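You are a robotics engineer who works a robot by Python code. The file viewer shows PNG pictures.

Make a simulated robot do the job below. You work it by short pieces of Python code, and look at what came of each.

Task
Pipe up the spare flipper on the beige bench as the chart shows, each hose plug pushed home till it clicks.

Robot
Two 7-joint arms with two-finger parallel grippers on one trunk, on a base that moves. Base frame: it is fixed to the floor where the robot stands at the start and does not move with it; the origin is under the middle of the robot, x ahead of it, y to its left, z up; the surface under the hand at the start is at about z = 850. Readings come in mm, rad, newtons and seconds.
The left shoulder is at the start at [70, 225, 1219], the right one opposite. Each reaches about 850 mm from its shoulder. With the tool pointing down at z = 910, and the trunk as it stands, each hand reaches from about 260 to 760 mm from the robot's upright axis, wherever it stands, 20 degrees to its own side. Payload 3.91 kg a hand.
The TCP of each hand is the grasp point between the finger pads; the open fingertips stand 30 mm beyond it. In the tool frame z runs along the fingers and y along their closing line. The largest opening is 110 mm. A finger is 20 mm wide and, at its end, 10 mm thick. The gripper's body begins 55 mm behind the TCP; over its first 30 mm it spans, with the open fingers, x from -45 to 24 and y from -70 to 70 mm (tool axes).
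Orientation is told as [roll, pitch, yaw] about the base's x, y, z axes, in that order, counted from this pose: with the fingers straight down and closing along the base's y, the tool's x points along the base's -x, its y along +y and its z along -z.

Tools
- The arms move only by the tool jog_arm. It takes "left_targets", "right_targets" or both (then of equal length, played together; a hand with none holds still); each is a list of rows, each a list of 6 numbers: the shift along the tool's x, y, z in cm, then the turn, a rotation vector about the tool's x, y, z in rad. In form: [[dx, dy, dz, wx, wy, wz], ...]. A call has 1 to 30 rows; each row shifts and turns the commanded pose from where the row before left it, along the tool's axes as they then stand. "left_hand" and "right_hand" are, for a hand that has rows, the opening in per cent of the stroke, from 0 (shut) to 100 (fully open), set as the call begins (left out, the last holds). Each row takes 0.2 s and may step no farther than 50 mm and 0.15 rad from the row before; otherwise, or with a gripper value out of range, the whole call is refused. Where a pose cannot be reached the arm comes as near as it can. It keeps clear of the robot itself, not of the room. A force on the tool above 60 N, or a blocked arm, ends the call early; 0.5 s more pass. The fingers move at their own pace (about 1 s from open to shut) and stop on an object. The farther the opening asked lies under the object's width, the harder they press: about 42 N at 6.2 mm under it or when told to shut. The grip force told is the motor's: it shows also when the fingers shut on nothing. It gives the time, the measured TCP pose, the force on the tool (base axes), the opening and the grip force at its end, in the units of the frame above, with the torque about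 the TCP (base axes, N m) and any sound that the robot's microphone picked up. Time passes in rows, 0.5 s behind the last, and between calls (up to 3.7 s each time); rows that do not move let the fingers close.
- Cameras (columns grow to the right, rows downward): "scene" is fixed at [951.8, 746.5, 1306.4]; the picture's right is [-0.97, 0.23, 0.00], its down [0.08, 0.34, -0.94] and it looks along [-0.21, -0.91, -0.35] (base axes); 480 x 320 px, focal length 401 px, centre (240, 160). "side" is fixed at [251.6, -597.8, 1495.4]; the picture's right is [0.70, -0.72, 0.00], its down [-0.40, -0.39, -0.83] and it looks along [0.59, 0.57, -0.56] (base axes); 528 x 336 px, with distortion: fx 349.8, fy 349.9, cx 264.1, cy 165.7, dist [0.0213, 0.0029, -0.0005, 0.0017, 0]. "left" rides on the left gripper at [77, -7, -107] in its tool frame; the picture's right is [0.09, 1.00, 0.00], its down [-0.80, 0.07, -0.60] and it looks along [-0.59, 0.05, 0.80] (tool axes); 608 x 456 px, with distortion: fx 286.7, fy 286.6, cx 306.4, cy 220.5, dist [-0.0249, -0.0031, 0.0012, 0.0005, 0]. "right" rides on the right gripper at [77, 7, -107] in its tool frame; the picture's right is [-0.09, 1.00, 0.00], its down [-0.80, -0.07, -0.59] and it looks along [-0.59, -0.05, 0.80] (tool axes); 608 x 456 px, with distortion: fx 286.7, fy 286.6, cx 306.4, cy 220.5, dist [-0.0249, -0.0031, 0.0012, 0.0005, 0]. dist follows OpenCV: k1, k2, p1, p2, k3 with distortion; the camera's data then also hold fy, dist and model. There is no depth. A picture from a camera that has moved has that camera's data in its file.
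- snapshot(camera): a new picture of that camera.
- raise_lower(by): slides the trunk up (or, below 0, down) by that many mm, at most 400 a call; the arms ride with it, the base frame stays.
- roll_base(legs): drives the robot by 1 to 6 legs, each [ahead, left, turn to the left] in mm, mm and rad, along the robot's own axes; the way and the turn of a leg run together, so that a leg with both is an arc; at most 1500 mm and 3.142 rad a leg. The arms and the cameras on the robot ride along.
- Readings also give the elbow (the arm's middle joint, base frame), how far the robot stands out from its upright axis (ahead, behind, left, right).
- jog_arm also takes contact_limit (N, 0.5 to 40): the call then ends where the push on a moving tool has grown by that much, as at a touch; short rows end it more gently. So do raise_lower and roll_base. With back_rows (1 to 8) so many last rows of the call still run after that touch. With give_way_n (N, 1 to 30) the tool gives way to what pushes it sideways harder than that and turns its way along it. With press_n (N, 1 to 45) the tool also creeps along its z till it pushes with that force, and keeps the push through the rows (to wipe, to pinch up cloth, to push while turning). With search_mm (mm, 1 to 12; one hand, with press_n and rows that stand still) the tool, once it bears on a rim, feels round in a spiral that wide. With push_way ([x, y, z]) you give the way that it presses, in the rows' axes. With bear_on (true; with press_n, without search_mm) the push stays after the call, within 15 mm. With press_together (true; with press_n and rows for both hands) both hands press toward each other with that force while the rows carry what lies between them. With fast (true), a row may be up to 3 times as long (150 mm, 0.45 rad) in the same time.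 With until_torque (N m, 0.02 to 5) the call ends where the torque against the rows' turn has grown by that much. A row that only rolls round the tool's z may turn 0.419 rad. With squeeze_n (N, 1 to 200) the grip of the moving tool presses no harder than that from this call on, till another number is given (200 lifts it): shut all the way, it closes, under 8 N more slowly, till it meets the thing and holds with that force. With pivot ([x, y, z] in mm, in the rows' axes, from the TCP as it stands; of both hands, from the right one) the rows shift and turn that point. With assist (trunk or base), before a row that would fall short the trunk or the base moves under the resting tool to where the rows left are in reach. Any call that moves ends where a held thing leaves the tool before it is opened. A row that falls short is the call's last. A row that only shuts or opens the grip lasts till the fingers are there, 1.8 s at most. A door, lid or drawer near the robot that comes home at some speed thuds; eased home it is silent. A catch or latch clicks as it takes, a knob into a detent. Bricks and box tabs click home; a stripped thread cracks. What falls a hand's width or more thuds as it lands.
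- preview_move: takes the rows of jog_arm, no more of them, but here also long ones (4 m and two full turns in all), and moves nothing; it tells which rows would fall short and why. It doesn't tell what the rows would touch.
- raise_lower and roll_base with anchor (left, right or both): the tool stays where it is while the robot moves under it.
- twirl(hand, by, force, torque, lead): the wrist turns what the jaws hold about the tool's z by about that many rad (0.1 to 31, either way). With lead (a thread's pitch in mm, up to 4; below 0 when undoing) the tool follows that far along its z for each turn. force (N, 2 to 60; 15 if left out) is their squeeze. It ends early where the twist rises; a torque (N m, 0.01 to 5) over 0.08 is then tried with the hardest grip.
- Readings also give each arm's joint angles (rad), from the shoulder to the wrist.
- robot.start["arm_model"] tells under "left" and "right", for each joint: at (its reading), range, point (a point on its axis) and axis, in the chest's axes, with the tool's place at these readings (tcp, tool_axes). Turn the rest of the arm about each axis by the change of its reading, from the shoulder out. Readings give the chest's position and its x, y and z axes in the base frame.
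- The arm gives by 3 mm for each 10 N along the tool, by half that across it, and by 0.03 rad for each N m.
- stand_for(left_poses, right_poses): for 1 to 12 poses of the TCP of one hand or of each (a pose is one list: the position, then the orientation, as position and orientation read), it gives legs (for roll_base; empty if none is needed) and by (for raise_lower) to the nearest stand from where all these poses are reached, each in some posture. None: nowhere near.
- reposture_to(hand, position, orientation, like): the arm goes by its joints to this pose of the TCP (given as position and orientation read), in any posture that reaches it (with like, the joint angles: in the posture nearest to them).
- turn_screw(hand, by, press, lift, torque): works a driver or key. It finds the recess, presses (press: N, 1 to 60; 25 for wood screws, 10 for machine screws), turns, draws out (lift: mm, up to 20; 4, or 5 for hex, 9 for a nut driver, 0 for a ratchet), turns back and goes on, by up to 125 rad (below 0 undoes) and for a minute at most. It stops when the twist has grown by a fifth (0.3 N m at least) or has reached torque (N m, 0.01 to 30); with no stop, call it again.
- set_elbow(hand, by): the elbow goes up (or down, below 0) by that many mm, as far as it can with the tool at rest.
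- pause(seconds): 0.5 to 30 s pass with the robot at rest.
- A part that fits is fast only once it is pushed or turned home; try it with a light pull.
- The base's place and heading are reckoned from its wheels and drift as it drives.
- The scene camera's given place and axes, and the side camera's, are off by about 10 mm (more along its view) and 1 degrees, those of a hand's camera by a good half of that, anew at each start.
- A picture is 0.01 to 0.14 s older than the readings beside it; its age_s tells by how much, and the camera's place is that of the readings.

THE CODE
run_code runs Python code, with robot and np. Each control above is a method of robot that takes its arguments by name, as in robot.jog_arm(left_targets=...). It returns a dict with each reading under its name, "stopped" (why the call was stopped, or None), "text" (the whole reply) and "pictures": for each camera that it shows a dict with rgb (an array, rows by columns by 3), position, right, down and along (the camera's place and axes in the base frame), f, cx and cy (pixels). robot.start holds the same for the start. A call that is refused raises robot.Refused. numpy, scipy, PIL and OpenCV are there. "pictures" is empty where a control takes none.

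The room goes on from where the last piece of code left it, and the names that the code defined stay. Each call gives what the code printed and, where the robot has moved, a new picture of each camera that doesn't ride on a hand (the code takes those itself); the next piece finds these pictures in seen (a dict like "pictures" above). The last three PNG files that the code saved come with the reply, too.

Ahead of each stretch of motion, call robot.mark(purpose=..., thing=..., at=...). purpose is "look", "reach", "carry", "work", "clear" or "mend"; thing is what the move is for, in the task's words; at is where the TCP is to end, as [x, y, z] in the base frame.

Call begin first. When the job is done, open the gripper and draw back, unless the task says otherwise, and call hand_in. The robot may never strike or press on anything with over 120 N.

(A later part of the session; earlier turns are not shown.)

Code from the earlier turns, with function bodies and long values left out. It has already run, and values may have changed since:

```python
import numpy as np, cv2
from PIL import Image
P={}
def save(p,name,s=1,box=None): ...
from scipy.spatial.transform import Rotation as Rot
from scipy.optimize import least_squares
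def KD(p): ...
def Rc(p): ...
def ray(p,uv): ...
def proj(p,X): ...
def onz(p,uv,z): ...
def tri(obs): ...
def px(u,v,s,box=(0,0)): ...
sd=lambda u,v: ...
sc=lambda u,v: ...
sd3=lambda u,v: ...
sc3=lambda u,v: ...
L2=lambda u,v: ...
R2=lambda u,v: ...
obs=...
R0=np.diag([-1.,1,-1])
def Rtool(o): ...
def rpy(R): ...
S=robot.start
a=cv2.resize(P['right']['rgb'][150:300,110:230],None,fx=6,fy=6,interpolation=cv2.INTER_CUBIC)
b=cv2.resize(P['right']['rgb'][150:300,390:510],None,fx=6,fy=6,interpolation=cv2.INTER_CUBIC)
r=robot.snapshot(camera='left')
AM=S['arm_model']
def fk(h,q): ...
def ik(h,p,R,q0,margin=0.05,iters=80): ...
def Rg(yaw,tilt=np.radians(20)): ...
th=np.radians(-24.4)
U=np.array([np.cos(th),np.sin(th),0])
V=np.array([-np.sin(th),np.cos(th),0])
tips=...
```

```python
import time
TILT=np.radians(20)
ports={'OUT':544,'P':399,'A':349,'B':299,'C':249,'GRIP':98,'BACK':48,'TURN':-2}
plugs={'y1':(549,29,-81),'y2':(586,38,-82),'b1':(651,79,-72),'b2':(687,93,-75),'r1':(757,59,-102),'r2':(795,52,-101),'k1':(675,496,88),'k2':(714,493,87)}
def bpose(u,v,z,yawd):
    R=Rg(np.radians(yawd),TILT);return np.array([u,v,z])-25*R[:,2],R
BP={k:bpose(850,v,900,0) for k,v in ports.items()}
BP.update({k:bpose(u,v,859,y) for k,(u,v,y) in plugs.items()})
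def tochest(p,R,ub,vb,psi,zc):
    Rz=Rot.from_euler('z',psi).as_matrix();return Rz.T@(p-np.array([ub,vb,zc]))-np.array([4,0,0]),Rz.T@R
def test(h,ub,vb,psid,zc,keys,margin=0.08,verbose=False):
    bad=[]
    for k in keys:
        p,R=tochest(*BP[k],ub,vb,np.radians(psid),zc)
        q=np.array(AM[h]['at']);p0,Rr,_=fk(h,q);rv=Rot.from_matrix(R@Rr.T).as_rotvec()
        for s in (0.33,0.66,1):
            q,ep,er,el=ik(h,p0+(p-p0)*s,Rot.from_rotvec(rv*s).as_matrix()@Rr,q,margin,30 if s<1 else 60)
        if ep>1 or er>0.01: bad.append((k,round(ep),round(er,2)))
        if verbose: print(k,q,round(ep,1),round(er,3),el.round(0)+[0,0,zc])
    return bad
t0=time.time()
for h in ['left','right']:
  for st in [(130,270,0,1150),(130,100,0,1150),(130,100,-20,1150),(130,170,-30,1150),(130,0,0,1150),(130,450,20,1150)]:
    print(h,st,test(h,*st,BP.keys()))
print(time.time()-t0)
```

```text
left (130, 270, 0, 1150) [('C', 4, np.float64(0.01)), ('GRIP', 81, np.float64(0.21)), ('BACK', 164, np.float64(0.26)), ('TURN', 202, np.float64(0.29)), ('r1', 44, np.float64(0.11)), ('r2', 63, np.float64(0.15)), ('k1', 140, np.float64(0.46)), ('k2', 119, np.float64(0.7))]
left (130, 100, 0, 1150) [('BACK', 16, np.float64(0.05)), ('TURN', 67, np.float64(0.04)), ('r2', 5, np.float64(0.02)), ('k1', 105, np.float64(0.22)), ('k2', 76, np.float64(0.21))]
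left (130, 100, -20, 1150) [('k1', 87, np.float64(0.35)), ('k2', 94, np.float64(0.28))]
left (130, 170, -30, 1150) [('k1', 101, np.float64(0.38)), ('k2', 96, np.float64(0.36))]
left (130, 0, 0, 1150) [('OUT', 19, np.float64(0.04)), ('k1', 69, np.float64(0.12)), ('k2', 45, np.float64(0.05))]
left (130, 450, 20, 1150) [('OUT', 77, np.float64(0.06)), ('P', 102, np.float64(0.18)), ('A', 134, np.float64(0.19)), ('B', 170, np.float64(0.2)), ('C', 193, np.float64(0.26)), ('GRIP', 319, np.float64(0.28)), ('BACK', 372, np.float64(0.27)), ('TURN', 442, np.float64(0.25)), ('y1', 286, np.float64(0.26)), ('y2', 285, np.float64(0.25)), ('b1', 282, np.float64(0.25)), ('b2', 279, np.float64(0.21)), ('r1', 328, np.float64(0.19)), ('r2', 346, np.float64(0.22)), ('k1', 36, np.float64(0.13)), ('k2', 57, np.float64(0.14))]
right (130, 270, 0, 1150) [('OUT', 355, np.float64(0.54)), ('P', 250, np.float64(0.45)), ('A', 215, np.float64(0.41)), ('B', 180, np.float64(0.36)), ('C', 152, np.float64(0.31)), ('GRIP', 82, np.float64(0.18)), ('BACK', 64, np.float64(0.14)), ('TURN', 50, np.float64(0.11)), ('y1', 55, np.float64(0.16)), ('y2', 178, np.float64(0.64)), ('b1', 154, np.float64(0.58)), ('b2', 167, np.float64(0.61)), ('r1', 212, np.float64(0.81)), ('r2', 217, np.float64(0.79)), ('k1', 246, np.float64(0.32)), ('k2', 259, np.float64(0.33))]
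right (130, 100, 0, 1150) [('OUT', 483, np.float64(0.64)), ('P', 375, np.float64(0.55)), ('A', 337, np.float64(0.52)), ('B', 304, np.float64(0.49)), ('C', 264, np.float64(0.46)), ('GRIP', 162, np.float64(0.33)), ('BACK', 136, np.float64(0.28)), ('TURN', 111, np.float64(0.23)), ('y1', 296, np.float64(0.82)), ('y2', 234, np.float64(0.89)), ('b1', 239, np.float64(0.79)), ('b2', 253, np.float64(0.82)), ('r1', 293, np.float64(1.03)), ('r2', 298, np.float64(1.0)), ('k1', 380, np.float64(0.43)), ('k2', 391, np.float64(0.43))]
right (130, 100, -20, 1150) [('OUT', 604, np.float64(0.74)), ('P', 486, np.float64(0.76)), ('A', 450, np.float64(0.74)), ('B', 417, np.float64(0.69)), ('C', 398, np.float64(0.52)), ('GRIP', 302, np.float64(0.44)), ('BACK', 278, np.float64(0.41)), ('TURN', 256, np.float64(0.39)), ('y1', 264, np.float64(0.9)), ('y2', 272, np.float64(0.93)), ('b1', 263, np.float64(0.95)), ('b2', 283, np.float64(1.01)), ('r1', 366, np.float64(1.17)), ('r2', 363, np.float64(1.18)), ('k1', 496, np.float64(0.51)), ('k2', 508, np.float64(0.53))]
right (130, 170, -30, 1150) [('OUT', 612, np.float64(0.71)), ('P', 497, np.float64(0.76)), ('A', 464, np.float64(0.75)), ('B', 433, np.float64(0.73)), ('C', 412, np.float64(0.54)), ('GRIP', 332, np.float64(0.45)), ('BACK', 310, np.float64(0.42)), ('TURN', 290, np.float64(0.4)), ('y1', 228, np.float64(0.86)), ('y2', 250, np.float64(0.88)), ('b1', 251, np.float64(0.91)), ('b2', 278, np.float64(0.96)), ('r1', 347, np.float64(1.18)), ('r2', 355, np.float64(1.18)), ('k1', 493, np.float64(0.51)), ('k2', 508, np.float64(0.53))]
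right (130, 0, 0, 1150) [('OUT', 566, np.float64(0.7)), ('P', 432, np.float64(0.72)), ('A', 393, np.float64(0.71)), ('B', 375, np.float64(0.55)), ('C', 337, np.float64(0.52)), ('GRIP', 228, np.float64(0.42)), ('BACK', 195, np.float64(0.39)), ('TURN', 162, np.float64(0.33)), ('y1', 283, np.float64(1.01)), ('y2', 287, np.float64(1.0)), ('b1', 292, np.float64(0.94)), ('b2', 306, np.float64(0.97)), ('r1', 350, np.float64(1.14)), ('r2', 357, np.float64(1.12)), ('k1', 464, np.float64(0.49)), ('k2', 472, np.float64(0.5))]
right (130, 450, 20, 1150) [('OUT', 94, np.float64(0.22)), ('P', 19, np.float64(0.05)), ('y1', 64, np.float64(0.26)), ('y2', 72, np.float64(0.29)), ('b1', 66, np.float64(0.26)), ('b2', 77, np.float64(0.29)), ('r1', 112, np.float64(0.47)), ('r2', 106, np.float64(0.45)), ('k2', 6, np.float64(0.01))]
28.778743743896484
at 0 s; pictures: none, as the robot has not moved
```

```python
def rod(a,t):
    c,s=np.cos(t),np.sin(t);x,y,z=a;C=1-c
    return np.array([[c+x*x*C,x*y*C-z*s,x*z*C+y*s],[y*x*C+z*s,c+y*y*C,y*z*C-x*s],[z*x*C-y*s,z*y*C+x*s,c+z*z*C]])
MM={h:dict(ax=np.array(AM[h]['axis'])/np.linalg.norm(AM[h]['axis'],axis=1)[:,None],pt=np.array(AM[h]['point']),at=np.array(AM[h]['at']),tcp=np.array(AM[h]['tcp']),Rt=np.array(AM[h]['tool_axes']).T,rg=np.array(AM[h]['range'])) for h in AM}
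def fk(h,q):
    m=MM[h];R=np.eye(3);t=np.zeros(3);Ps=np.zeros((7,3));As=np.zeros((7,3))
    for i in range(7):
        a=m['ax'][i];p=m['pt'][i];Ps[i]=R@p+t;As[i]=R@a
        Ri=rod(a,q[i]-m['at'][i]);t=t+R@(p-Ri@p);R=R@Ri
    return R@m['tcp']+t,R@m['Rt'],Ps,As
def logR(R): return cv2.Rodrigues(R)[0][:,0]
def ik(h,p,R,q0,iters=60,center=True):
    rg=MM[h]['rg'];lo,hi=rg[:,0],rg[:,1];q=np.array(q0,float)
    for it in range(iters):
        t,Rr,Ps,As=fk(h,q);e=np.r_[(p-t)/300,logR(R@Rr.T)]
        Jm=np.vstack([np.cross(As,t-Ps).T/300,As.T])
        Ji=Jm.T@np.linalg.inv(Jm@Jm.T+0.002*np.eye(6));dq=Ji@e
        if center and it<iters-8:
            g=np.exp(np.clip(-(q-lo)/0.25,-20,3))-np.exp(np.clip(-(hi-q)/0.25,-20,3))
            n=np.linalg.svd(Jm)[2][-1];dq+=n*np.clip(0.3*(n@g),-.1,.1)
        m=np.abs(dq).max()
        if m>0.3:dq*=0.3/m
        q=q+dq
        if m<1e-4:break
    return q,np.linalg.norm(e[:3])*300,np.minimum(q-lo,hi-q),Ps[3]
rng=np.random.default_rng(0)
p,R=tochest(*BP['B'],130,100,np.radians(-15),1200)
sols=[]
for i in range(40):
    q,ep,mg,el=ik('left',p,R,rng.uniform(MM['left']['rg'][:,0],MM['left']['rg'][:,1]),100)
    if ep<1 and mg.min()>0: print(q,mg.min().round(2),el.round(0));sols.append(q)
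```

```text
[ 1.844 -0.261  2.149  1.303  0.901  0.132 -2.42 ] 0.14 [352. 164.  70.]
[-1.103  2.466  0.585  1.334 -0.76   0.222  2.54 ] 0.05 [288. 404.  95.]
[ 1.843 -0.262  2.147  1.302  0.902  0.131 -2.419] 0.14 [352. 164.  70.]
[-1.103  2.466  0.585  1.334 -0.76   0.222  2.54 ] 0.05 [288. 404.  95.]
[-1.103  2.466  0.585  1.334 -0.76   0.222  2.54 ] 0.05 [288. 404.  95.]
[ 0.586  0.15   0.203  1.409  0.055 -1.666 -0.042] 0.34 [ 247.  274. -235.]
[ 1.708  0.851 -1.909  1.246 -1.105 -0.055  2.242] 0.36 [277. 438.  24.]
[ 1.844 -0.261  2.149  1.303  0.901  0.132 -2.42 ] 0.14 [352. 164.  70.]
[ 0.589  0.144  0.247  1.407 -0.135 -1.667  0.105] 0.34 [ 247.  273. -234.]
[-1.103  2.466  0.585  1.334 -0.76   0.222  2.54 ] 0.05 [288. 404.  95.]
[-1.103  2.466  0.585  1.334 -0.76   0.222  2.54 ] 0.05 [288. 404.  95.]
[-1.103  2.466  0.585  1.334 -0.76   0.222  2.54 ] 0.05 [288. 404.  95.]
[ 1.696  0.853 -1.888  1.243 -1.113 -0.065  2.235] 0.35 [276. 439.  21.]
[ 1.698  0.853 -1.892  1.244 -1.112 -0.063  2.236] 0.35 [276. 439.  22.]
[ 1.843 -0.262  2.148  1.302  0.902  0.131 -2.419] 0.14 [352. 164.  70.]
[ 1.705  0.851 -1.904  1.245 -1.107 -0.058  2.241] 0.36 [276. 438.  23.]
at 0 s; pictures: none, as the robot has not moved
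```

```python
qd=np.array([0.8,0.5,-0.4,1.4,-0.5,-1.4,0.6])
def test(h,ub,vb,psid,zc,keys,verbose=False):
    out={}
    for k in keys:
        p,R=tochest(*BP[k],ub,vb,np.radians(psid),zc)
        best=None
        for q0 in (qd,np.array([1.7,.85,-1.9,1.25,-1.1,0,1.5])):
            q,ep,mg,el=ik(h,p,R,q0,70)
            s=mg.min() if ep<1 else -ep
            if best is None or s>best[0]:best=(s,q,el)
        out[k]=round(float(best[0]),2)
        if verbose: print(k,best[1],out[k],best[2].round(0)+[0,0,zc])
    return out
for st in [(130,100,-20,1200),(130,60,-10,1200),(150,50,0,1150),(150,100,-10,1150),(150,100,-15,1200),(130,150,-25,1200)]:
    print(st,test('left',*st,BP.keys()))
def w(k):
    p,R=BP[k];Rz=Rot.from_euler('z',th).as_matrix();return list(map(float,np.r_[Rz@p,rpy(Rz@R)]))
r=robot.stand_for(left_poses=[w(k) for k in ['OUT','P','C','GRIP','TURN','k1','k2','r2','r1','y1','b1']]);print(r)
r=robot.stand_for(left_poses=[w(k) for k in ['OUT','P','k1','k2']]);print(r)
r=robot.stand_for(left_poses=[w(k) for k in ['A','C','GRIP','TURN','r2','r1','y1','b1']]);print(r)
```

```text
(130, 100, -20, 1200) {'OUT': 0.4, 'P': 0.35, 'A': 0.35, 'B': 0.34, 'C': 0.33, 'GRIP': 0.35, 'BACK': 0.38, 'TURN': 0.4, 'y1': 0.41, 'y2': 0.5, 'b1': 0.49, 'b2': 0.5, 'r1': 0.48, 'r2': 0.48, 'k1': 0.06, 'k2': 0.1}
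(130, 60, -10, 1200) {'OUT': 0.55, 'P': 0.41, 'A': 0.39, 'B': 0.38, 'C': 0.38, 'GRIP': 0.4, 'BACK': 0.35, 'TURN': 0.29, 'y1': 0.48, 'y2': 0.52, 'b1': 0.52, 'b2': 0.52, 'r1': 0.49, 'r2': 0.41, 'k1': 0.11, 'k2': 0.15}
(150, 50, 0, 1150) {'OUT': 0.49, 'P': 0.37, 'A': 0.37, 'B': 0.36, 'C': 0.35, 'GRIP': 0.3, 'BACK': 0.22, 'TURN': 0.11, 'y1': 0.49, 'y2': 0.54, 'b1': 0.52, 'b2': 0.52, 'r1': 0.46, 'r2': 0.27, 'k1': 0.01, 'k2': 0.06}
(150, 100, -10, 1150) {'OUT': 0.32, 'P': 0.32, 'A': 0.32, 'B': 0.32, 'C': 0.31, 'GRIP': 0.29, 'BACK': 0.27, 'TURN': 0.21, 'y1': 0.44, 'y2': 0.52, 'b1': 0.5, 'b2': 0.5, 'r1': 0.48, 'r2': 0.45, 'k1': -0.07, 'k2': -0.03}
(150, 100, -15, 1200) {'OUT': 0.38, 'P': 0.36, 'A': 0.36, 'B': 0.35, 'C': 0.34, 'GRIP': 0.35, 'BACK': 0.37, 'TURN': 0.32, 'y1': 0.43, 'y2': 0.52, 'b1': 0.51, 'b2': 0.51, 'r1': 0.5, 'r2': 0.49, 'k1': 0.05, 'k2': 0.08}
(130, 150, -25, 1200) {'OUT': 0.34, 'P': 0.32, 'A': 0.32, 'B': 0.31, 'C': 0.3, 'GRIP': 0.34, 'BACK': 0.37, 'TURN': 0.42, 'y1': 0.45, 'y2': 0.5, 'b1': 0.49, 'b2': 0.5, 'r1': 0.49, 'r2': 0.49, 'k1': 0.02, 'k2': 0.04}
{'stopped': None, 'text': 'legs: [[225.0, -75.0, 0.0], [0.0, 0.0, -0.524]]\nby: 0.0', 'legs': [[225.0, -75.0, 0.0], [0.0, 0.0, -0.524]], 'by': 0.0, 'pictures': {}}
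{'stopped': None, 'text': 'legs: [[375.0, 0.0, 0.0]]\nby: 0.0', 'legs': [[375.0, 0.0, 0.0]], 'by': 0.0, 'pictures': {}}
{'stopped': None, 'text': 'legs: [[225.0, -75.0, 0.0], [0.0, 0.0, -0.524]]\nby: 0.0', 'legs': [[225.0, -75.0, 0.0], [0.0, 0.0, -0.524]], 'by': 0.0, 'pictures': {}}
at 0 s; pictures: scene, side
```

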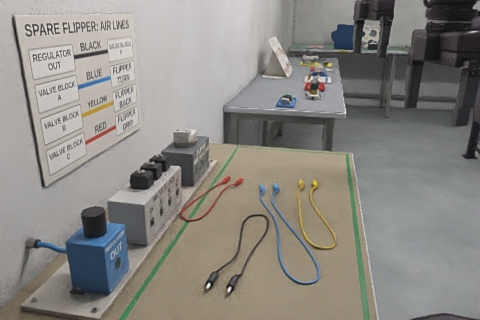

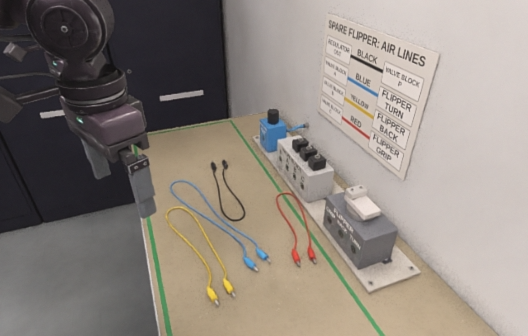

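```python
def uv_(X): return np.array([X@U,X@V,X[2]]).round(0)
for a in [R2(500,60),R2(935,240),L2(732,232),L2(190,5)]: print(uv_(onz(*a,25)))
print(tri([R2(935,236),L2(732,232)]))
print('corner',uv_(onz(*R2(268,8),850)))
def rows_path(p0,Ra,way,step=45,astep=0.14):
    # way: list of (p,R); straight segments
    rows=[];p,R=np.array(p0,float),Ra
    for p1,R1 in way:
        rv=logR(R1@R.T);n=max(1,int(np.ceil(max(np.linalg.norm(p1-p)/step,np.linalg.norm(rv)/astep))))
        pa,Rb=p.copy(),R.copy()
        for i in range(1,n+1):
            pn=pa+(p1-pa)*i/n;Rn=Rot.from_rotvec(rv*i/n).as_matrix()@Rb
            rows.append([float(x) for x in np.r_[R.T@(pn-p)/10,logR(R.T@Rn)]]);p,R=pn,Rn
    return rows
def emu(st,seq):
    ub,vb,psid=st;Rz=Rot.from_euler('z',np.radians(psid)).as_matrix()
    way=[(Rz.T@(p-np.array([ub,vb,0])),Rz.T@R) for p,R in seq]
    rows=rows_path(S['left_position'],Rtool(S['left_orientation']),way,step=1000,astep=3)
    return robot.preview_move(left_targets=rows)
up=lambda k,d=80:(BP[k][0]+[0,0,d],BP[k][1])
for st in [(140,30,-8),(140,-30,0),(140,60,-12)]:
    print(st,test('left',*st,1219,BP.keys()))
    r=emu(st,[up('k2'),BP['k2'],up('k2'),BP['P'],up('k1'),BP['k1'],up('k1'),BP['OUT']]);print(r['text'])
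print(r.keys())
```

```text
[ 493. -232.   25.]
[499. 782.  25.]
[503. 761.  25.]
[ 644. -326.   25.]
(array([752.107, 472.226,  83.506]), [3.8, 3.8])
corner [ 437. -276.  850.]
(140, 30, -8) {'OUT': 0.62, 'P': 0.47, 'A': 0.44, 'B': 0.43, 'C': 0.42, 'GRIP': 0.41, 'BACK': 0.37, 'TURN': 0.32, 'y1': 0.46, 'y2': 0.53, 'b1': 0.53, 'b2': 0.53, 'r1': 0.49, 'r2': 0.44, 'k1': 0.18, 'k2': 0.22}
left hand would fall short: row 1, 2, 3, 4, 5, 6, 7, 8 (row 1: joint 5, 7 at its end (1 is at the shoulder); short by 196.0 mm and 0.838 rad; another posture of the arm reaches the last pose; with assist the robot looks for a place from which the rows are in reach)
(140, -30, 0) {'OUT': -16.76, 'P': 0.61, 'A': 0.57, 'B': 0.54, 'C': 0.52, 'GRIP': 0.38, 'BACK': 0.35, 'TURN': 0.28, 'y1': 0.5, 'y2': 0.53, 'b1': 0.53, 'b2': 0.53, 'r1': 0.47, 'r2': 0.27, 'k1': 0.27, 'k2': 0.33}
left hand would fall short: row 1, 2, 3, 4, 5, 6, 7, 8 (row 1: joint 5, 7 at its end (1 is at the shoulder); short by 134.0 mm and 0.541 rad; no clear posture reaches the last pose from here; it does with the base 100.0 mm ahead and 0.0 to the left; it does with the tool turned by [0.349, -0.367, 0.122] rad about the base axes; with assist the robot looks for a place from which the rows are in reach)
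(140, 60, -12) {'OUT': 0.54, 'P': 0.42, 'A': 0.41, 'B': 0.4, 'C': 0.39, 'GRIP': 0.42, 'BACK': 0.39, 'TURN': 0.34, 'y1': 0.45, 'y2': 0.53, 'b1': 0.52, 'b2': 0.53, 'r1': 0.5, 'r2': 0.49, 'k1': 0.15, 'k2': 0.18}
left hand would fall short: row 1, 2, 3, 4, 5, 6, 7, 8 (row 1: joint 5, 7 at its end (1 is at the shoulder); short by 219.0 mm and 0.96 rad; another posture of the arm reaches the last pose; with assist the robot looks for a place from which the rows are in reach)
dict_keys(['stopped', 'text', 'left hand would fall short', 'pictures'])
at 0 s; pictures: scene, side
```

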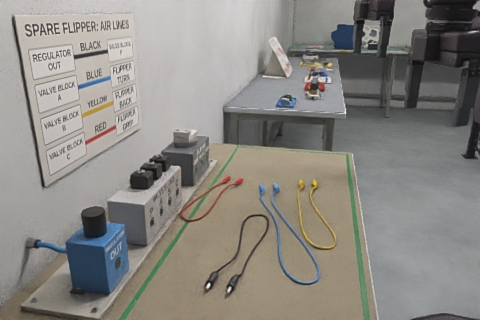

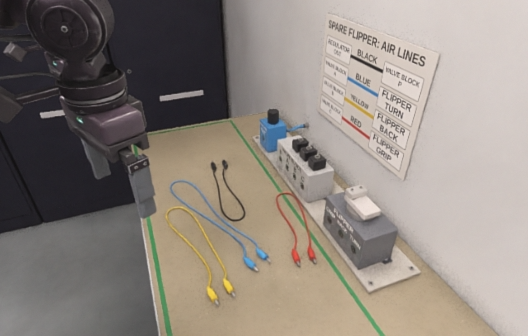

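```python
for st in [(150,20,-6,1219),(150,20,-6,1280)]:
    print(st);test('left',*st,BP.keys(),True)
```

```text
(150, 20, -6, 1219)
OUT [ 0.898  0.527  0.508  0.692 -0.505 -1.383 -0.108] 0.62 [ 276.  384. 1075.]
P [ 0.716  0.253  0.46   1.122 -0.632 -1.544  0.212] 0.46 [ 269.  309. 1015.]
A [ 0.682  0.183  0.39   1.205 -0.603 -1.571  0.274] 0.44 [ 266.  287. 1004.]
B [ 0.657  0.129  0.3    1.258 -0.567 -1.586  0.34 ] 0.42 [263. 270. 997.]
C [ 0.647  0.088  0.198  1.283 -0.532 -1.593  0.415] 0.41 [262. 255. 994.]
GRIP [ 0.716 -0.011 -0.129  1.192 -0.469 -1.568  0.691] 0.39 [ 278.  219. 1007.]
BACK [ 0.778 -0.052 -0.229  1.101 -0.476 -1.539  0.803] 0.35 [ 290.  205. 1021.]
TURN [ 0.862 -0.104 -0.322  0.968 -0.501 -1.493  0.929] 0.3 [ 305.  188. 1041.]
y1 [ 1.552  0.739 -1.877  2.073 -0.944 -0.152  1.519] 0.44 [ 300.  413. 1210.]
y2 [ 1.567  0.739 -1.878  1.959 -0.938 -0.066  1.416] 0.53 [ 300.  413. 1213.]
b1 [ 1.566  0.792 -1.866  1.807 -0.938 -0.014  1.409] 0.53 [ 290.  425. 1213.]
b2 [ 1.581  0.759 -1.881  1.657 -0.938  0.09   1.273] 0.53 [ 296.  418. 1216.]
r1 [ 1.619  0.378 -2.023  1.076 -0.973  0.519  0.715] 0.49 [ 351.  319. 1226.]
r2 [ 1.596  0.213 -2.11   0.784 -0.964  0.677  0.67 ] 0.46 [ 363.  272. 1218.]
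k1 [ 0.209  0.441  0.263  1.582  0.086 -1.821  1.204] 0.19 [141. 358. 960.]
k2 [ 0.342  0.456  0.186  1.428  0.082 -1.78   1.213] 0.23 [175. 361. 974.]
(150, 20, -6, 1280)
OUT [ 0.868  0.509  0.5    0.576 -0.321 -1.241 -0.282] 0.54 [ 274.  380. 1128.]
P [ 0.657  0.316  0.37   1.006 -0.669 -1.356  0.304] 0.65 [ 254.  325. 1068.]
A [ 0.625  0.255  0.301  1.089 -0.671 -1.383  0.398] 0.62 [ 251.  306. 1058.]
B [ 0.607  0.206  0.214  1.142 -0.659 -1.401  0.489] 0.61 [ 250.  291. 1052.]
C [ 0.605  0.167  0.113  1.167 -0.641 -1.411  0.58 ] 0.57 [ 251.  277. 1049.]
GRIP [ 0.702  0.058 -0.226  1.073 -0.569 -1.391  0.852] 0.46 [ 275.  238. 1065.]
BACK [ 0.771  0.006 -0.335  0.978 -0.549 -1.363  0.941] 0.41 [ 289.  220. 1079.]
TURN [ 1.377 -0.037 -1.589  0.522 -1.114 -0.292  2.174] 0.35 [ 359.  194. 1224.]
y1 [ 1.324  0.727 -1.819  1.957 -0.893 -0.264  1.358] 0.56 [ 294.  410. 1219.]
y2 [ 1.356  0.718 -1.823  1.847 -0.888 -0.167  1.275] 0.58 [ 298.  408. 1226.]
b1 [ 1.368  0.763 -1.804  1.7   -0.879 -0.099  1.289] 0.59 [ 290.  418. 1230.]
b2 [ 1.397  0.726 -1.821  1.55  -0.882  0.015  1.168] 0.58 [ 299.  410. 1235.]
r1 [ 1.472  0.325 -1.993  0.937 -0.939  0.475  0.635] 0.53 [ 354.  304. 1245.]
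r2 [ 1.46   0.135 -2.153  0.618 -0.883  0.697  0.643] 0.41 [ 362.  249. 1237.]
k1 [ 0.171  0.412  0.235  1.474  0.111 -1.67   1.224] 0.34 [ 132.  349. 1015.]
k2 [ 0.384  0.459  0.295  1.215 -0.832 -1.619  2.007] 0.39 [ 184.  363. 1041.]
at 0 s; pictures: none, as the robot has not moved
```

```python
P0=dict(P)
robot.mark(purpose='reach',thing='black hose plug',at=[688,-122,1180])
r=robot.roll_base(legs=[[160,0,-0.53]]);print(r['text'])
ST=r
LOG=[]
def snap(cam='left',tag=''):
    p=robot.snapshot(camera=cam)['pictures'][cam]
    p=dict(p);p['tcp']=np.array(ST[cam+'_position']) if cam in('left','right') else None
    if cam in('left','right'): p['R']=Rtool(ST[cam+'_orientation']);p['w']=ST[cam+'_width']
    p['tag']=tag;p['cam']=cam;LOG.append(p);p['i']=len(LOG)-1
    return p
pl=snap('left');pr=snap('right')
for p in (pl,pr): print(p['R'].T@(p['position']-p['tcp']),logR(p['R'].T@Rc(p)))
save(pl,'l.png',2);save(pr,'r.png',2)
```

```text
t: 2.5
left_position: [696.5, -119.3, 1180.2]
left_orientation: [0.0, 0.001, -0.523]
left_contact_force: [-0.5, -0.5, 0.6]
left_ft_torque: [-0.02, 0.0, -0.01]
left_width: 110.0
left_gripper_force: 0.0
left_joint angles: [2.51, 0.485, -2.253, 1.562, -1.463, 0.794, 2.402]
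left_elbow: [541.5, 141.3, 1429.9]
right_position: [399.8, -414.6, 1233.6]
right_orientation: [0.0, 0.003, -0.521]
right_contact_force: [-0.8, -0.3, 0.6]
right_ft_torque: [-0.03, -0.01, 0.02]
right_width: 110.1
right_gripper_force: 0.0
right_joint angles: [-0.253, 2.555, 0.833, 1.915, -1.464, 0.99, 2.534]
right_elbow: [99.4, -442.4, 1466.7]
trunk travel left (down, up): [-714.0, 226.0]
robot x, y, heading: [156.0, -43.2, -0.525]
stands out: [556.0, 265.0, 432.0, 456.0]
chest position: [162.2, -43.6, 1219.9]
chest axes: [[0.866, -0.5, -0.0039], [0.5, 0.866, 0.0002], [0.0033, -0.0021, 1.0]]
[  79.404   -6.011 -106.521] [-0.512 -0.469  1.43 ]
[  77.347    7.448 -106.468] [-0.483 -0.527  1.6  ]
at 2 s; pictures: scene, side, l.png, r.png
```

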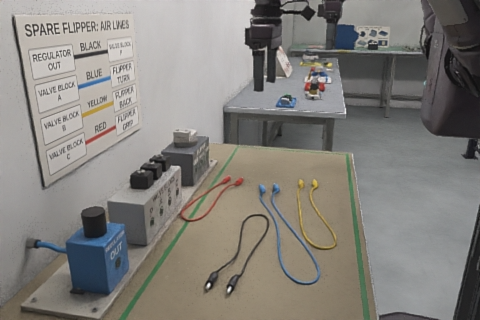

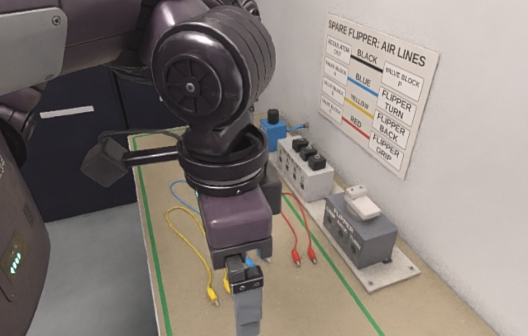

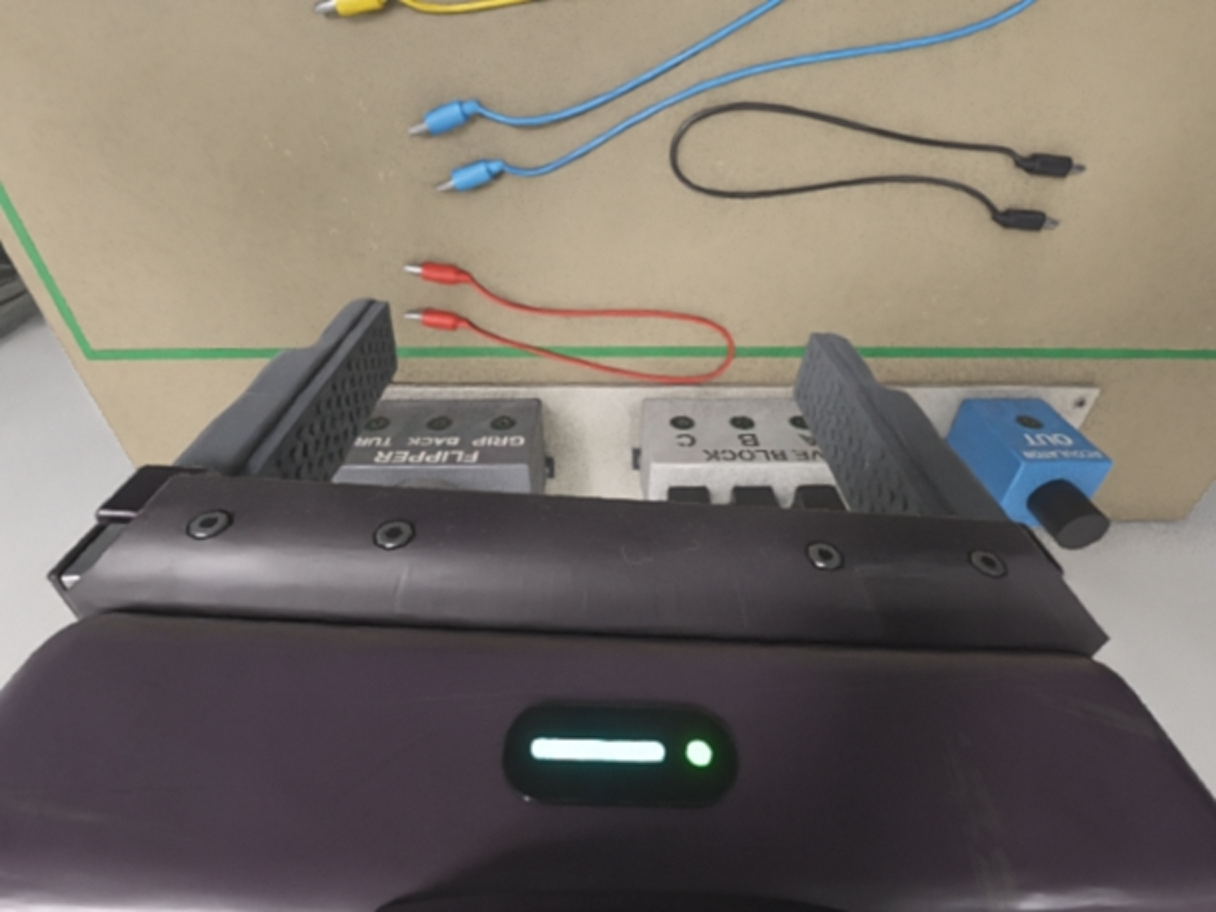

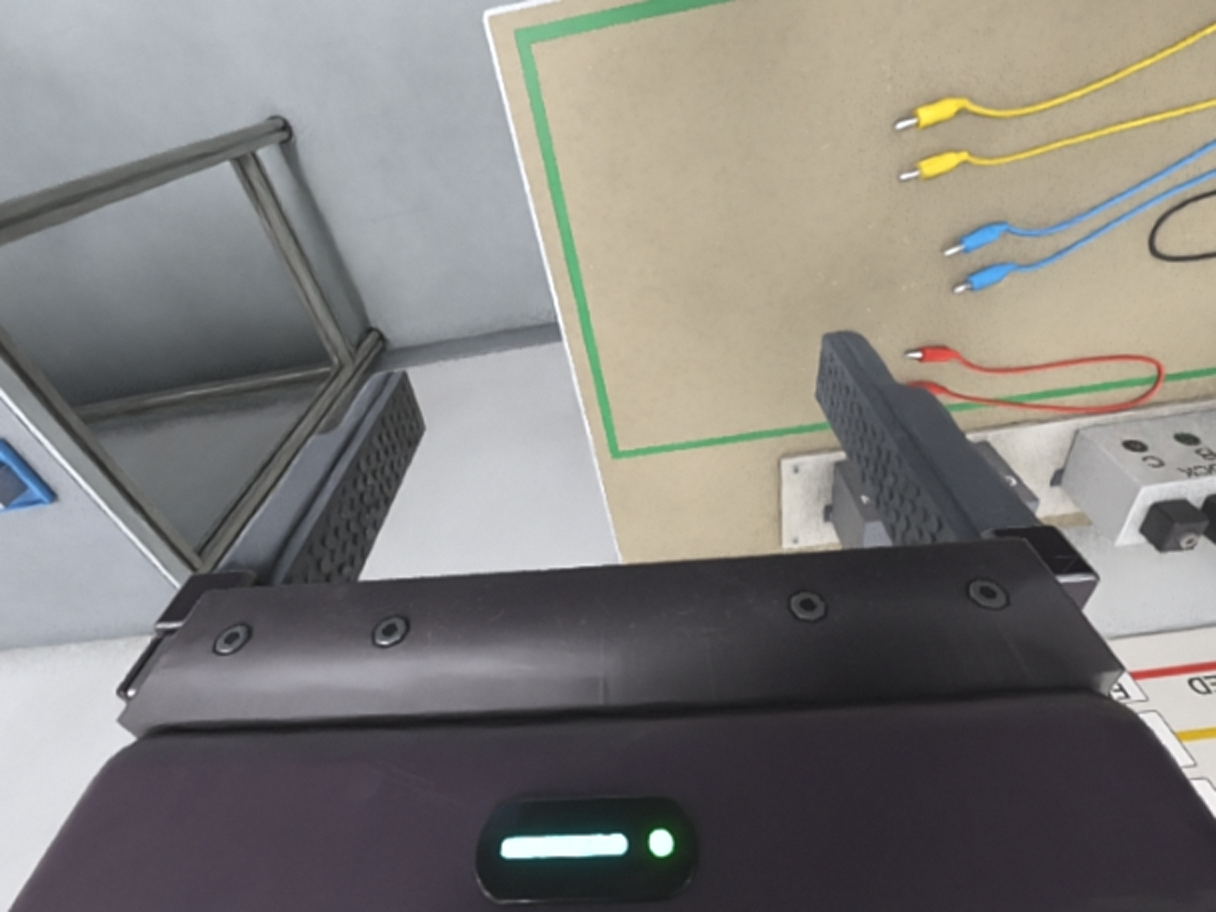

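```python
print(np.linalg.norm(P0['left']['position']-P0['right']['position']),np.linalg.norm(pl['position']-pr['position']))
print(np.linalg.norm(np.array(S['left_position'])-S['right_position']),np.linalg.norm(pl['tcp']-pr['tcp']))
print(logR(Rc(P0['left']).T@Rc(P0['right'])),logR(Rc(pl).T@Rc(pr)))
print(S['pictures'].keys(), seen.keys())
def avg(cam,n=4,tag=''):
    p=snap(cam,tag);ims=[p['rgb'].astype(float)]
    for i in range(n-1):
        q=robot.snapshot(camera=cam)['pictures'][cam];ims.append(q['rgb'].astype(float))
        if np.abs(q['position']-p['position']).max()>0: print('cam pose differs',q['position']-p['position'])
    p['rgb']=np.mean(ims,0).round().astype(np.uint8);return p
pl=avg('left');print(pl['i'],pl['position'],LOG[0]['position'])
save(pl,'a.png',6,box=(160,110,420,250));save(pl,'b.png',8,box=(460,60,580,240));save(pl,'c.png',8,box=(150,0,290,180))
```

```text
408.9561467932717 408.6953266187417
422.13155532369296 422.0006398099415
[ 0.001 -0.103  0.141] [-0.002 -0.104  0.142]
dict_keys(['scene', 'right', 'left', 'side']) dict_keys(['scene', 'side'])
2 [ 624.8  -84.9 1286.8] [ 624.8  -84.9 1286.8]
at 2 s; pictures: a.png, b.png, c.png
```

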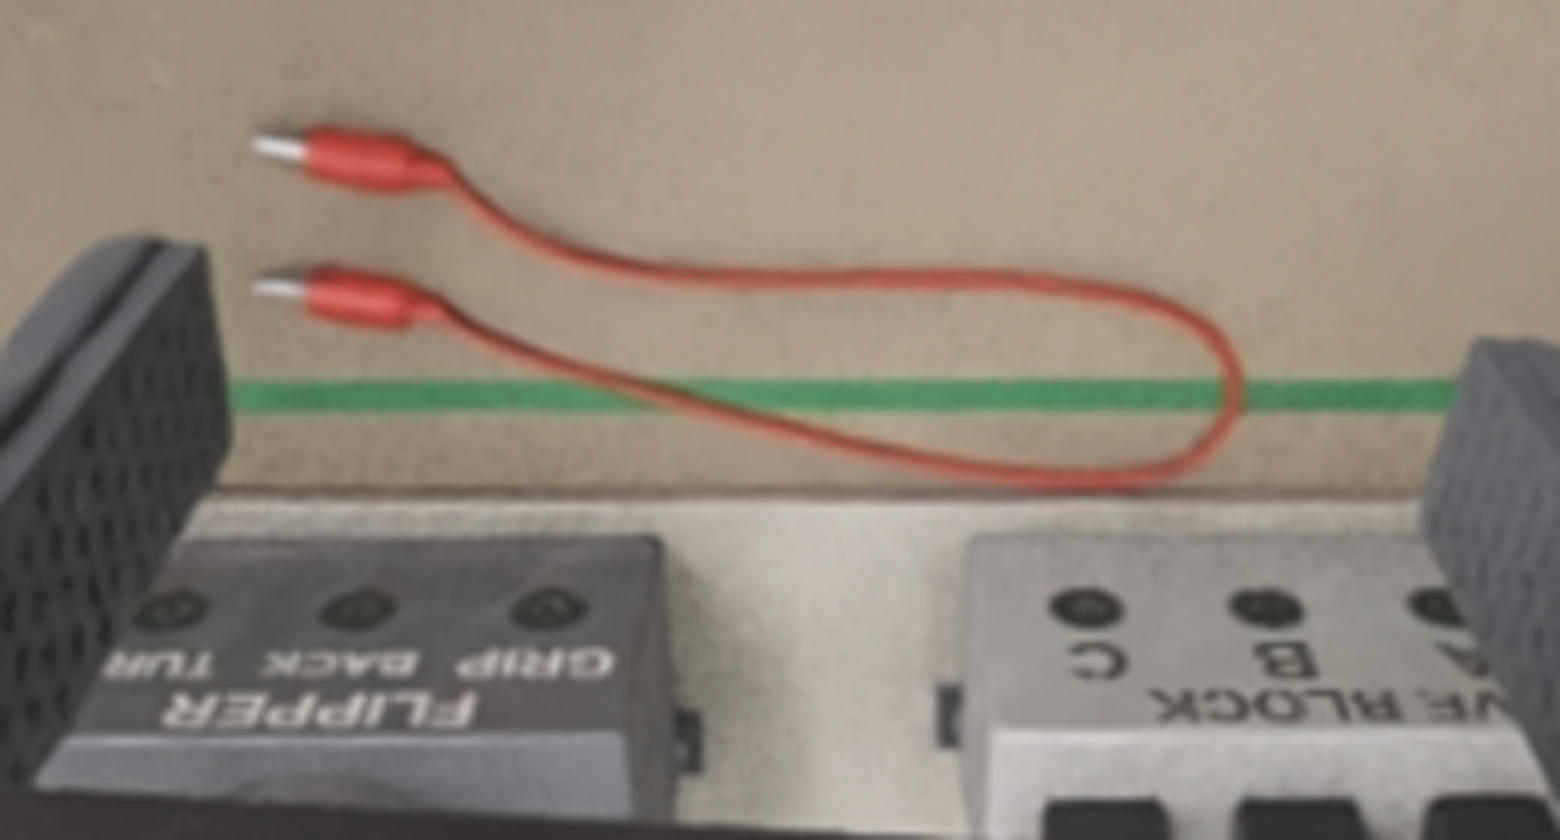

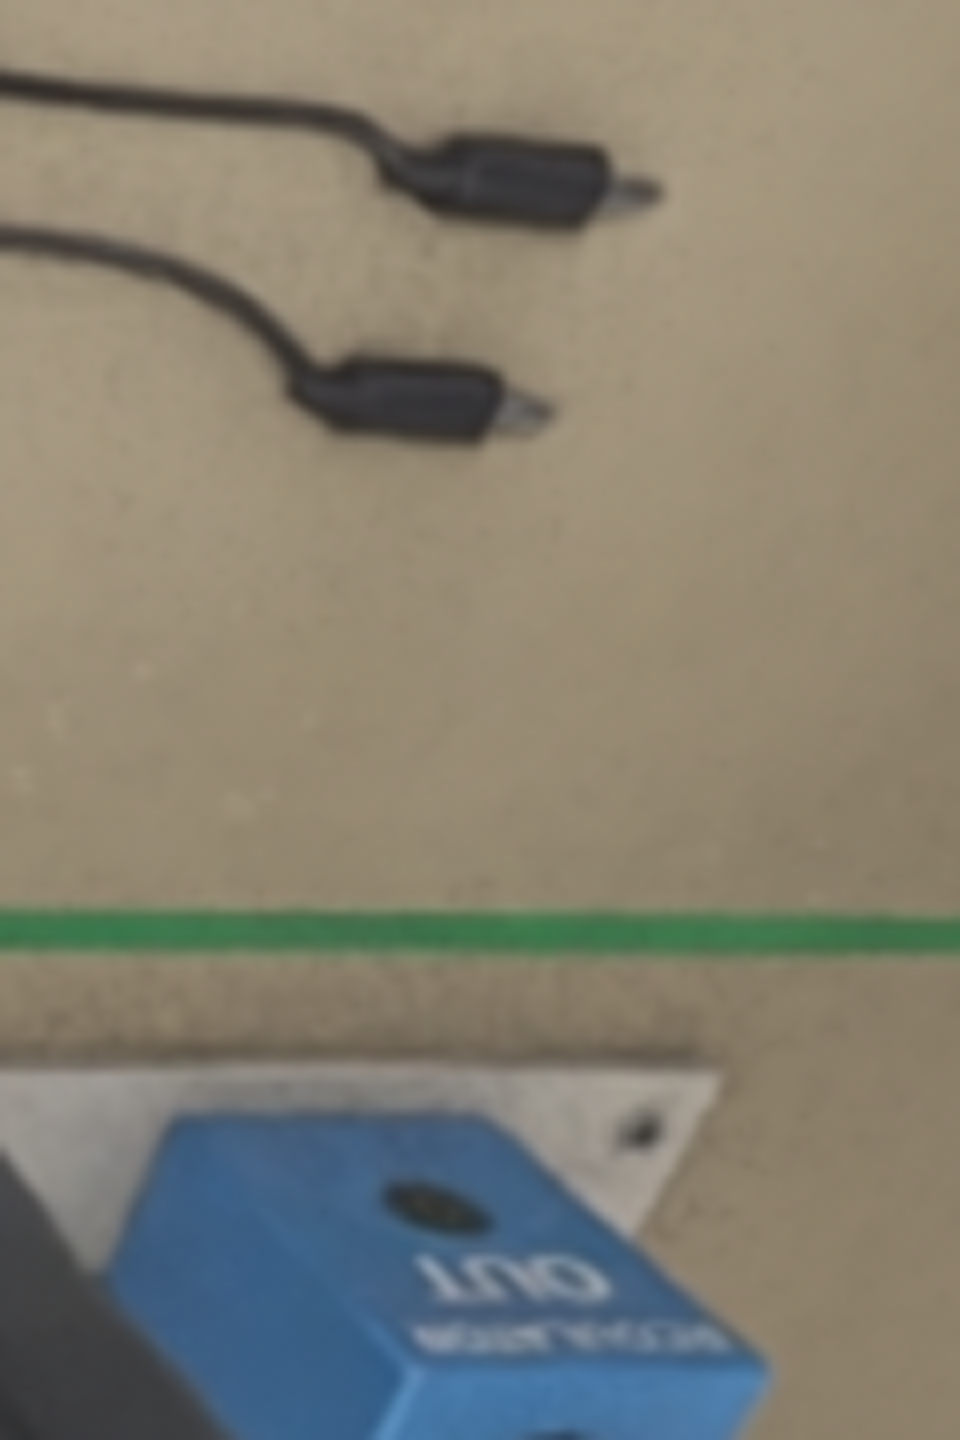

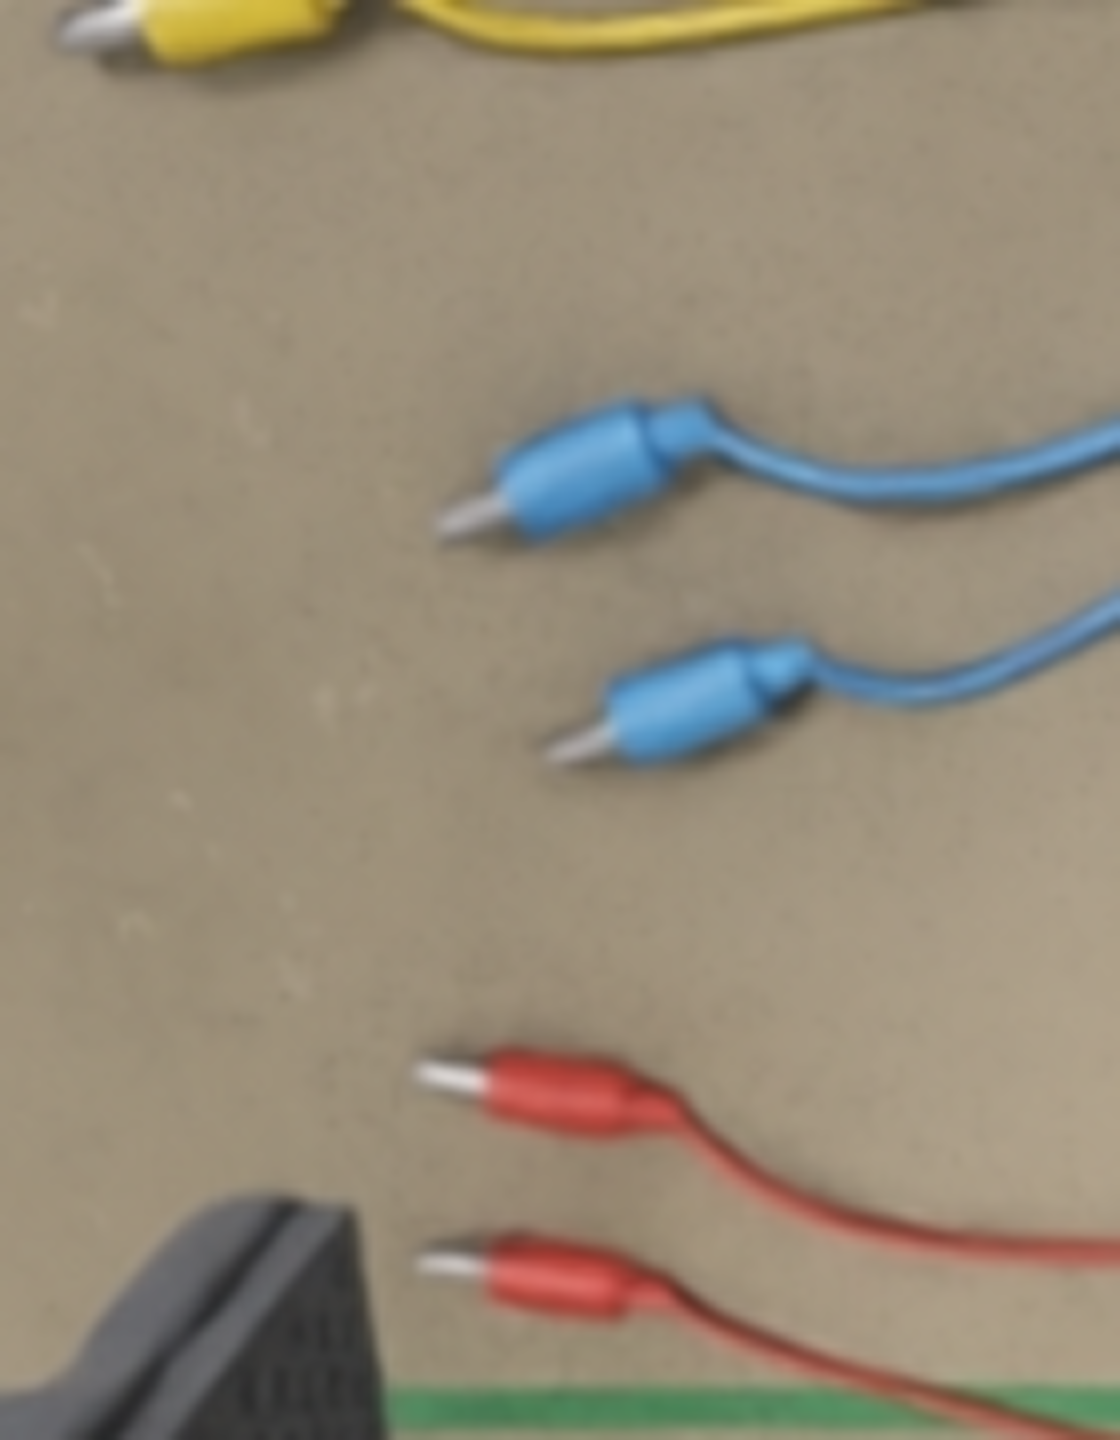

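```python
NOM={}
for h in ('left','right'):
    p=dict(P0[h]);p['tcp']=np.array(S[h+'_position']);p['R']=Rtool(S[h+'_orientation']);p['cam']=h;p['pre']=True;p['w']=110;p['i']=h+'0';P0[h]=p
for c in ('scene','side'): P0[c]=dict(P0[c]);P0[c]['cam']=c;P0[c]['i']=c+'0'
for h,q in (('left',pl),('right',pr)):
    NOM[h]=(np.array([77.,-7 if h=='left' else 7,-107]),Rot.from_matrix([P0[h]['R'].T@Rc(P0[h]),q['R'].T@Rc(q)]).mean().as_matrix())
def toolpose(p):
    t,Rm=NOM[p['cam']];R2_=Rc(p)@Rm.T
    R=Rot.from_matrix([R2_,p['R']]).mean().as_matrix()
    return 0.5*(p['tcp']+p['position']-R@t),R
OBS=[]  # (name,pic,uv,sigma)
def add(name,p,uv,s=0.6): OBS.append((name,p,np.array(uv,float),s))
mp={id(P[k]):P0[k] for k in P}
for k in ['OUT','P','A','B','C','GRIP','BACK','TURN','platecorner']:
    for p,uv in obs[k]: add(k,mp[id(p)],uv)
for k in ['y1','y2','b1','b2','r1','r2','k1','k2']:
    for p,uv in obs[k]: add(k,mp[id(p)],uv,1.0)
    for p,uv in tips[k]: add(k+'t',mp[id(p)],uv,1.0)
A_=lambda u,v:px(u,v,6,(160,110));B_=lambda u,v:px(u,v,8,(460,60));C_=lambda u,v:px(u,v,8,(150,0))
for k,uv in {'TURN':A_(171,610),'BACK':A_(358,610),'GRIP':A_(548,609),'C':A_(1087,608),'B':A_(1267,608),'OUT':B_(438,1207),'screwFL':B_(640,1132),'regTopFL':B_(772,1368),'regTopFR':B_(415,1365),'vTopFR':A_(990,733),'flTopFL':A_(622,735),
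 'k1':B_(517,183),'k2':B_(414,400),'k1t':B_(662,192),'k2t':B_(555,411),'b1':C_(585,470),'b2':C_(687,703),'r1':C_(560,1092),'r2':C_(560,1277),'b1t':C_(437,531),'b2t':C_(545,758),'r1t':C_(416,1071),'r2t':C_(417,1262),'y2t':C_(62,38),'tapeBR':px(90,354,2)}.items(): add(k,pl,uv,0.5)
for k,o in {'regTopFL':[sd(140,138),sc(376,888)],'regTopFR':[sd(195,200),sc(524,732)],'vTopFR':[sd(480,532),sc(915,330)],'flTopFL':[sd(606,675),sc(1002,238)],'screwFL':[sd(121,262),sc3(282,931)],'tapeBR':[sc3(713,439),R2(289,446)],'tapeFR':[sc3(1043,461),R2(296,49)],'screwFR':[sd(915,1280),sc(1131,288),R2(452,524)]}.items():
    for p,uv in o: add(k,mp[id(p)],uv,0.8)
for k,uv in {'tapeBR':(616,454),'tapeFR':(523,37),'screwFR':(797,467),'C':(1135,445),'B':(1187,438),'y1':(938,112),'y2':(938,165),'b1':(981,237),'b2':(986,277),'r1':(936,354),'y1t':(895,127),'y2t':(899,178),'b1t':(944,253),'b2t':(953,291),'r1t':(905,355),'platecorner':(780,458)}.items(): add(k,pr,px(*uv,2),0.8)
# finger corners, tool frame
FING=[('left',[10,-55,30],px(505,125,6,(110,130))),('left',[-10,-55,30],px(533,328,6,(110,130))),('left',[10,55,30],px(155,157,6,(380,140))),('left',[-10,55,30],px(101,338,6,(380,140))),
('right',[10,-55,30],px(552,209,6,(110,150))),('right',[-10,-55,30],px(618,385,6,(110,150))),('right',[10,55,30],px(848-720,104,6,(390,150))),('right',[-10,55,30],px(828-720,287,6,(390,150)))]
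def pj(p,c,R,X):
    Y=(X-c)@R;x=Y[...,0]/Y[...,2];y=Y[...,1]/Y[...,2];K,D=KD(p);r2=x*x+y*y;k=1+D[0]*r2+D[1]*r2*r2
    xd=x*k+2*D[2]*x*y+D[3]*(r2+2*x*x);yd=y*k+D[2]*(r2+2*y*y)+2*D[3]*x*y
    return np.stack([K[0,0]*xd+K[0,2],K[1,1]*yd+K[1,2]],-1)
ex=lambda v:cv2.Rodrigues(np.array(v,float))[0]
PORTS=['OUT','P','A','B','C','GRIP','BACK','TURN']
CAL={};PTS={}
def campose(p,cal,dp=None):
    c=p['cam'];m=cal[c]
    if c in('scene','side'): return p['position']+m[:3],ex(m[3:]/300)@Rc(p)
    if 'tp' not in p: p['tp']=toolpose(p)
    t,R=p['tp']
    if dp is not None: t=t+dp[:3];R=ex(dp[3:]/300)@R
    if p.get('pre'):
        o=cal['odo'];Rz=ex([0,0,o[2]/300]);t=Rz@t+[o[0],o[1],0];R=Rz@R
    return t+R@(NOM[c][0]+m[:3]),R@ex(m[3:]/300)@NOM[c][1]
def BA(verbose=True,fs=1.0):
    names=sorted({o[0] for o in OBS});names=[n for n in names if sum(o[0]==n for o in OBS)>1]
    ob=[o for o in OBS if o[0] in names]
    pics={}
    for o in ob: pics[o[1]['i']]=o[1]
    hp=[i for i,p in pics.items() if p['cam'] in('left','right')]
    X0=[PTS.get(n,None) if n in PTS else tri([(o[1],o[2]) for o in ob if o[0]==n])[0] for n in names]
    cams=['left','right','scene','side']
    x0=np.r_[np.concatenate([CAL.get(c,np.zeros(6)) for c in cams]),CAL.get('odo',np.zeros(3)),np.zeros(6*len(hp)),np.ravel(X0)]
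    grp={i:(np.array([names.index(o[0]) for o in ob if o[1]['i']==i]),np.array([o[2] for o in ob if o[1]['i']==i]),np.array([o[3] for o in ob if o[1]['i']==i])) for i in pics}
    def un(x):
        cal={c:x[6*j:6*j+6] for j,c in enumerate(cams)};cal['odo']=x[24:27]
        return cal,{i:x[27+6*j:33+6*j] for j,i in enumerate(hp)},x[27+6*len(hp):].reshape(-1,3)
    pi=[names.index(k) for k in PORTS]
    def f(x,show=False):
        cal,dp,X=un(x);r=[]
        for i,p in pics.items():
            idx,uv,s=grp[i];e=pj(p,*campose(p,cal,dp.get(i)),X[idx])-uv;r.append((e/s[:,None]).ravel())
            if show:
                for j,ee in zip(idx,e):
                    if np.abs(ee).max()>1.5: print('  res',i,names[j],ee.round(1))
        for h,Xt,uv in FING:
            e=pj(P0[h],NOM[h][0]+cal[h][:3],ex(cal[h][3:]/300)@NOM[h][1],np.array(Xt,float))-uv;r.append(e/fs)
            if show and h=='left':print('  fing',Xt,e.round(1))
        for c in cams: r.append(cal[c]/(np.array([5,5,5,3,3,3]) if c in('left','right') else np.array([12,12,12,5,5,5])))
        r.append(cal['odo']/[4,4,2])
        for i in hp: r.append(dp[i]/[.7,.7,.7,.5,.5,.5])
        Q=X[pi];r.append((Q[:,2]-Q[:,2].mean())/0.4)
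        d=Q[0]-Q[-1];n=np.array([d[1],-d[0],0]);n/=np.linalg.norm(n);a=Q@n;r.append((a-a.mean())/0.4)
        return np.concatenate(r)
    s=least_squares(f,x0,loss='soft_l1',f_scale=1.5,max_nfev=30)
    cal,dp,X=un(s.x);CAL.update(cal);PTS.update(dict(zip(names,X)))
    for i in hp: pics[i]['dp']=dp[i]
    global U,V,th
    d=PTS['OUT']-PTS['TURN'];th=np.arctan2(-d[0],d[1]);U=np.array([np.cos(th),np.sin(th),0]);V=np.array([-np.sin(th),np.cos(th),0])
    if verbose:
        f(s.x,True);print('cost',s.cost,len(s.fun),'th',np.degrees(th))
        for c in cal:print(c,cal[c].round(2))
        for i in hp:print('dp',i,dp[i].round(1))
        for n in names:print(n,B3(PTS[n]).round(1),end='; ')
def B3(X): X=np.array(X);return np.array([X@U,X@V,X[2]])
def W3(u,v,z): return U*u+V*v+np.array([0,0,z])
def cp(p):
    c,R=campose(p,CAL,p.get('dp'));q=dict(p);q['position']=c;q['right'],q['down'],q['along']=R.T;return q
BA()
```

```text
fing [10, -55, 30] [-0.1 -0.6]
  fing [-10, -55, 30] [0.5 0.1]
  fing [10, 55, 30] [ 0.2 -0.2]
  fing [-10, 55, 30] [-0.9  1.6]
cost 27.52690793276785 335 th -25.285209888552483
left [-5.35  2.13 -0.94 -3.78 -0.16  0.34]
right [ 2.73  1.07  3.3   0.81 -1.43  2.73]
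scene [11.34 -6.95  1.73  1.71  2.75 -1.76]
side [ 2.62 -0.28 -0.09  0.18 -1.44 -6.41]
odo [ 1.47 -1.82 -2.66]
dp left0 [ 0.   0.  -0.   0.   0.  -0.1]
dp right0 [ 0.  -0.1 -0.1 -0.   0.1 -0. ]
dp 2 [-0.2  0.2  0.   0.   0.   0.2]
dp 1 [ 0.1 -0.1  0.1 -0.1 -0.1 -0. ]
A [876.1 353.8 898. ]; B [876.1 304.3 897.9]; BACK [876.   53.7 898. ]; C [876.1 254.5 897.9]; GRIP [876.  106.2 897.8]; OUT [876.1 549.  898. ]; P [876.1 403.8 898.1]; TURN [876.1   2.1 898.1]; b1 [657.7  86.  856.9]; b1t [667.2  59.4 854.6]; b2 [694.2  97.9 856.2]; b2t [703.5  71.5 854.5]; flTopFL [876.1 132.4 952.9]; k1 [683.6 504.9 857.7]; k1t [684.9 534.4 855.1]; k2 [721.5 501.8 857.6]; k2t [723.7 531.9 855.2]; platecorner [866.6 -81.4 855.5]; r1 [764.1  64.2 856.7]; r1t [760.9  36.5 854.1]; r2 [803.1  57.2 855.1]; r2t [799.4  29.5 855.4]; regTopFL [876.7 584.  951.9]; regTopFR [876.1 511.7 951.7]; screwFL [882.1 623.9 858.8]; screwFR [880.5 -65.4 859.9]; tapeBR [ 835.2 -254.6  848.5]; tapeFR [ 456.6 -253.2  854.5]; vTopFR [876.6 224.4 952. ]; y1 [554.1  35.8 858.2]; y1t [559.6   6.6 857.7]; y2 [592.5  42.7 856.6]; y2t [598.1  14.8 854.7];
at 2 s; pictures: none, as the robot has not moved
```

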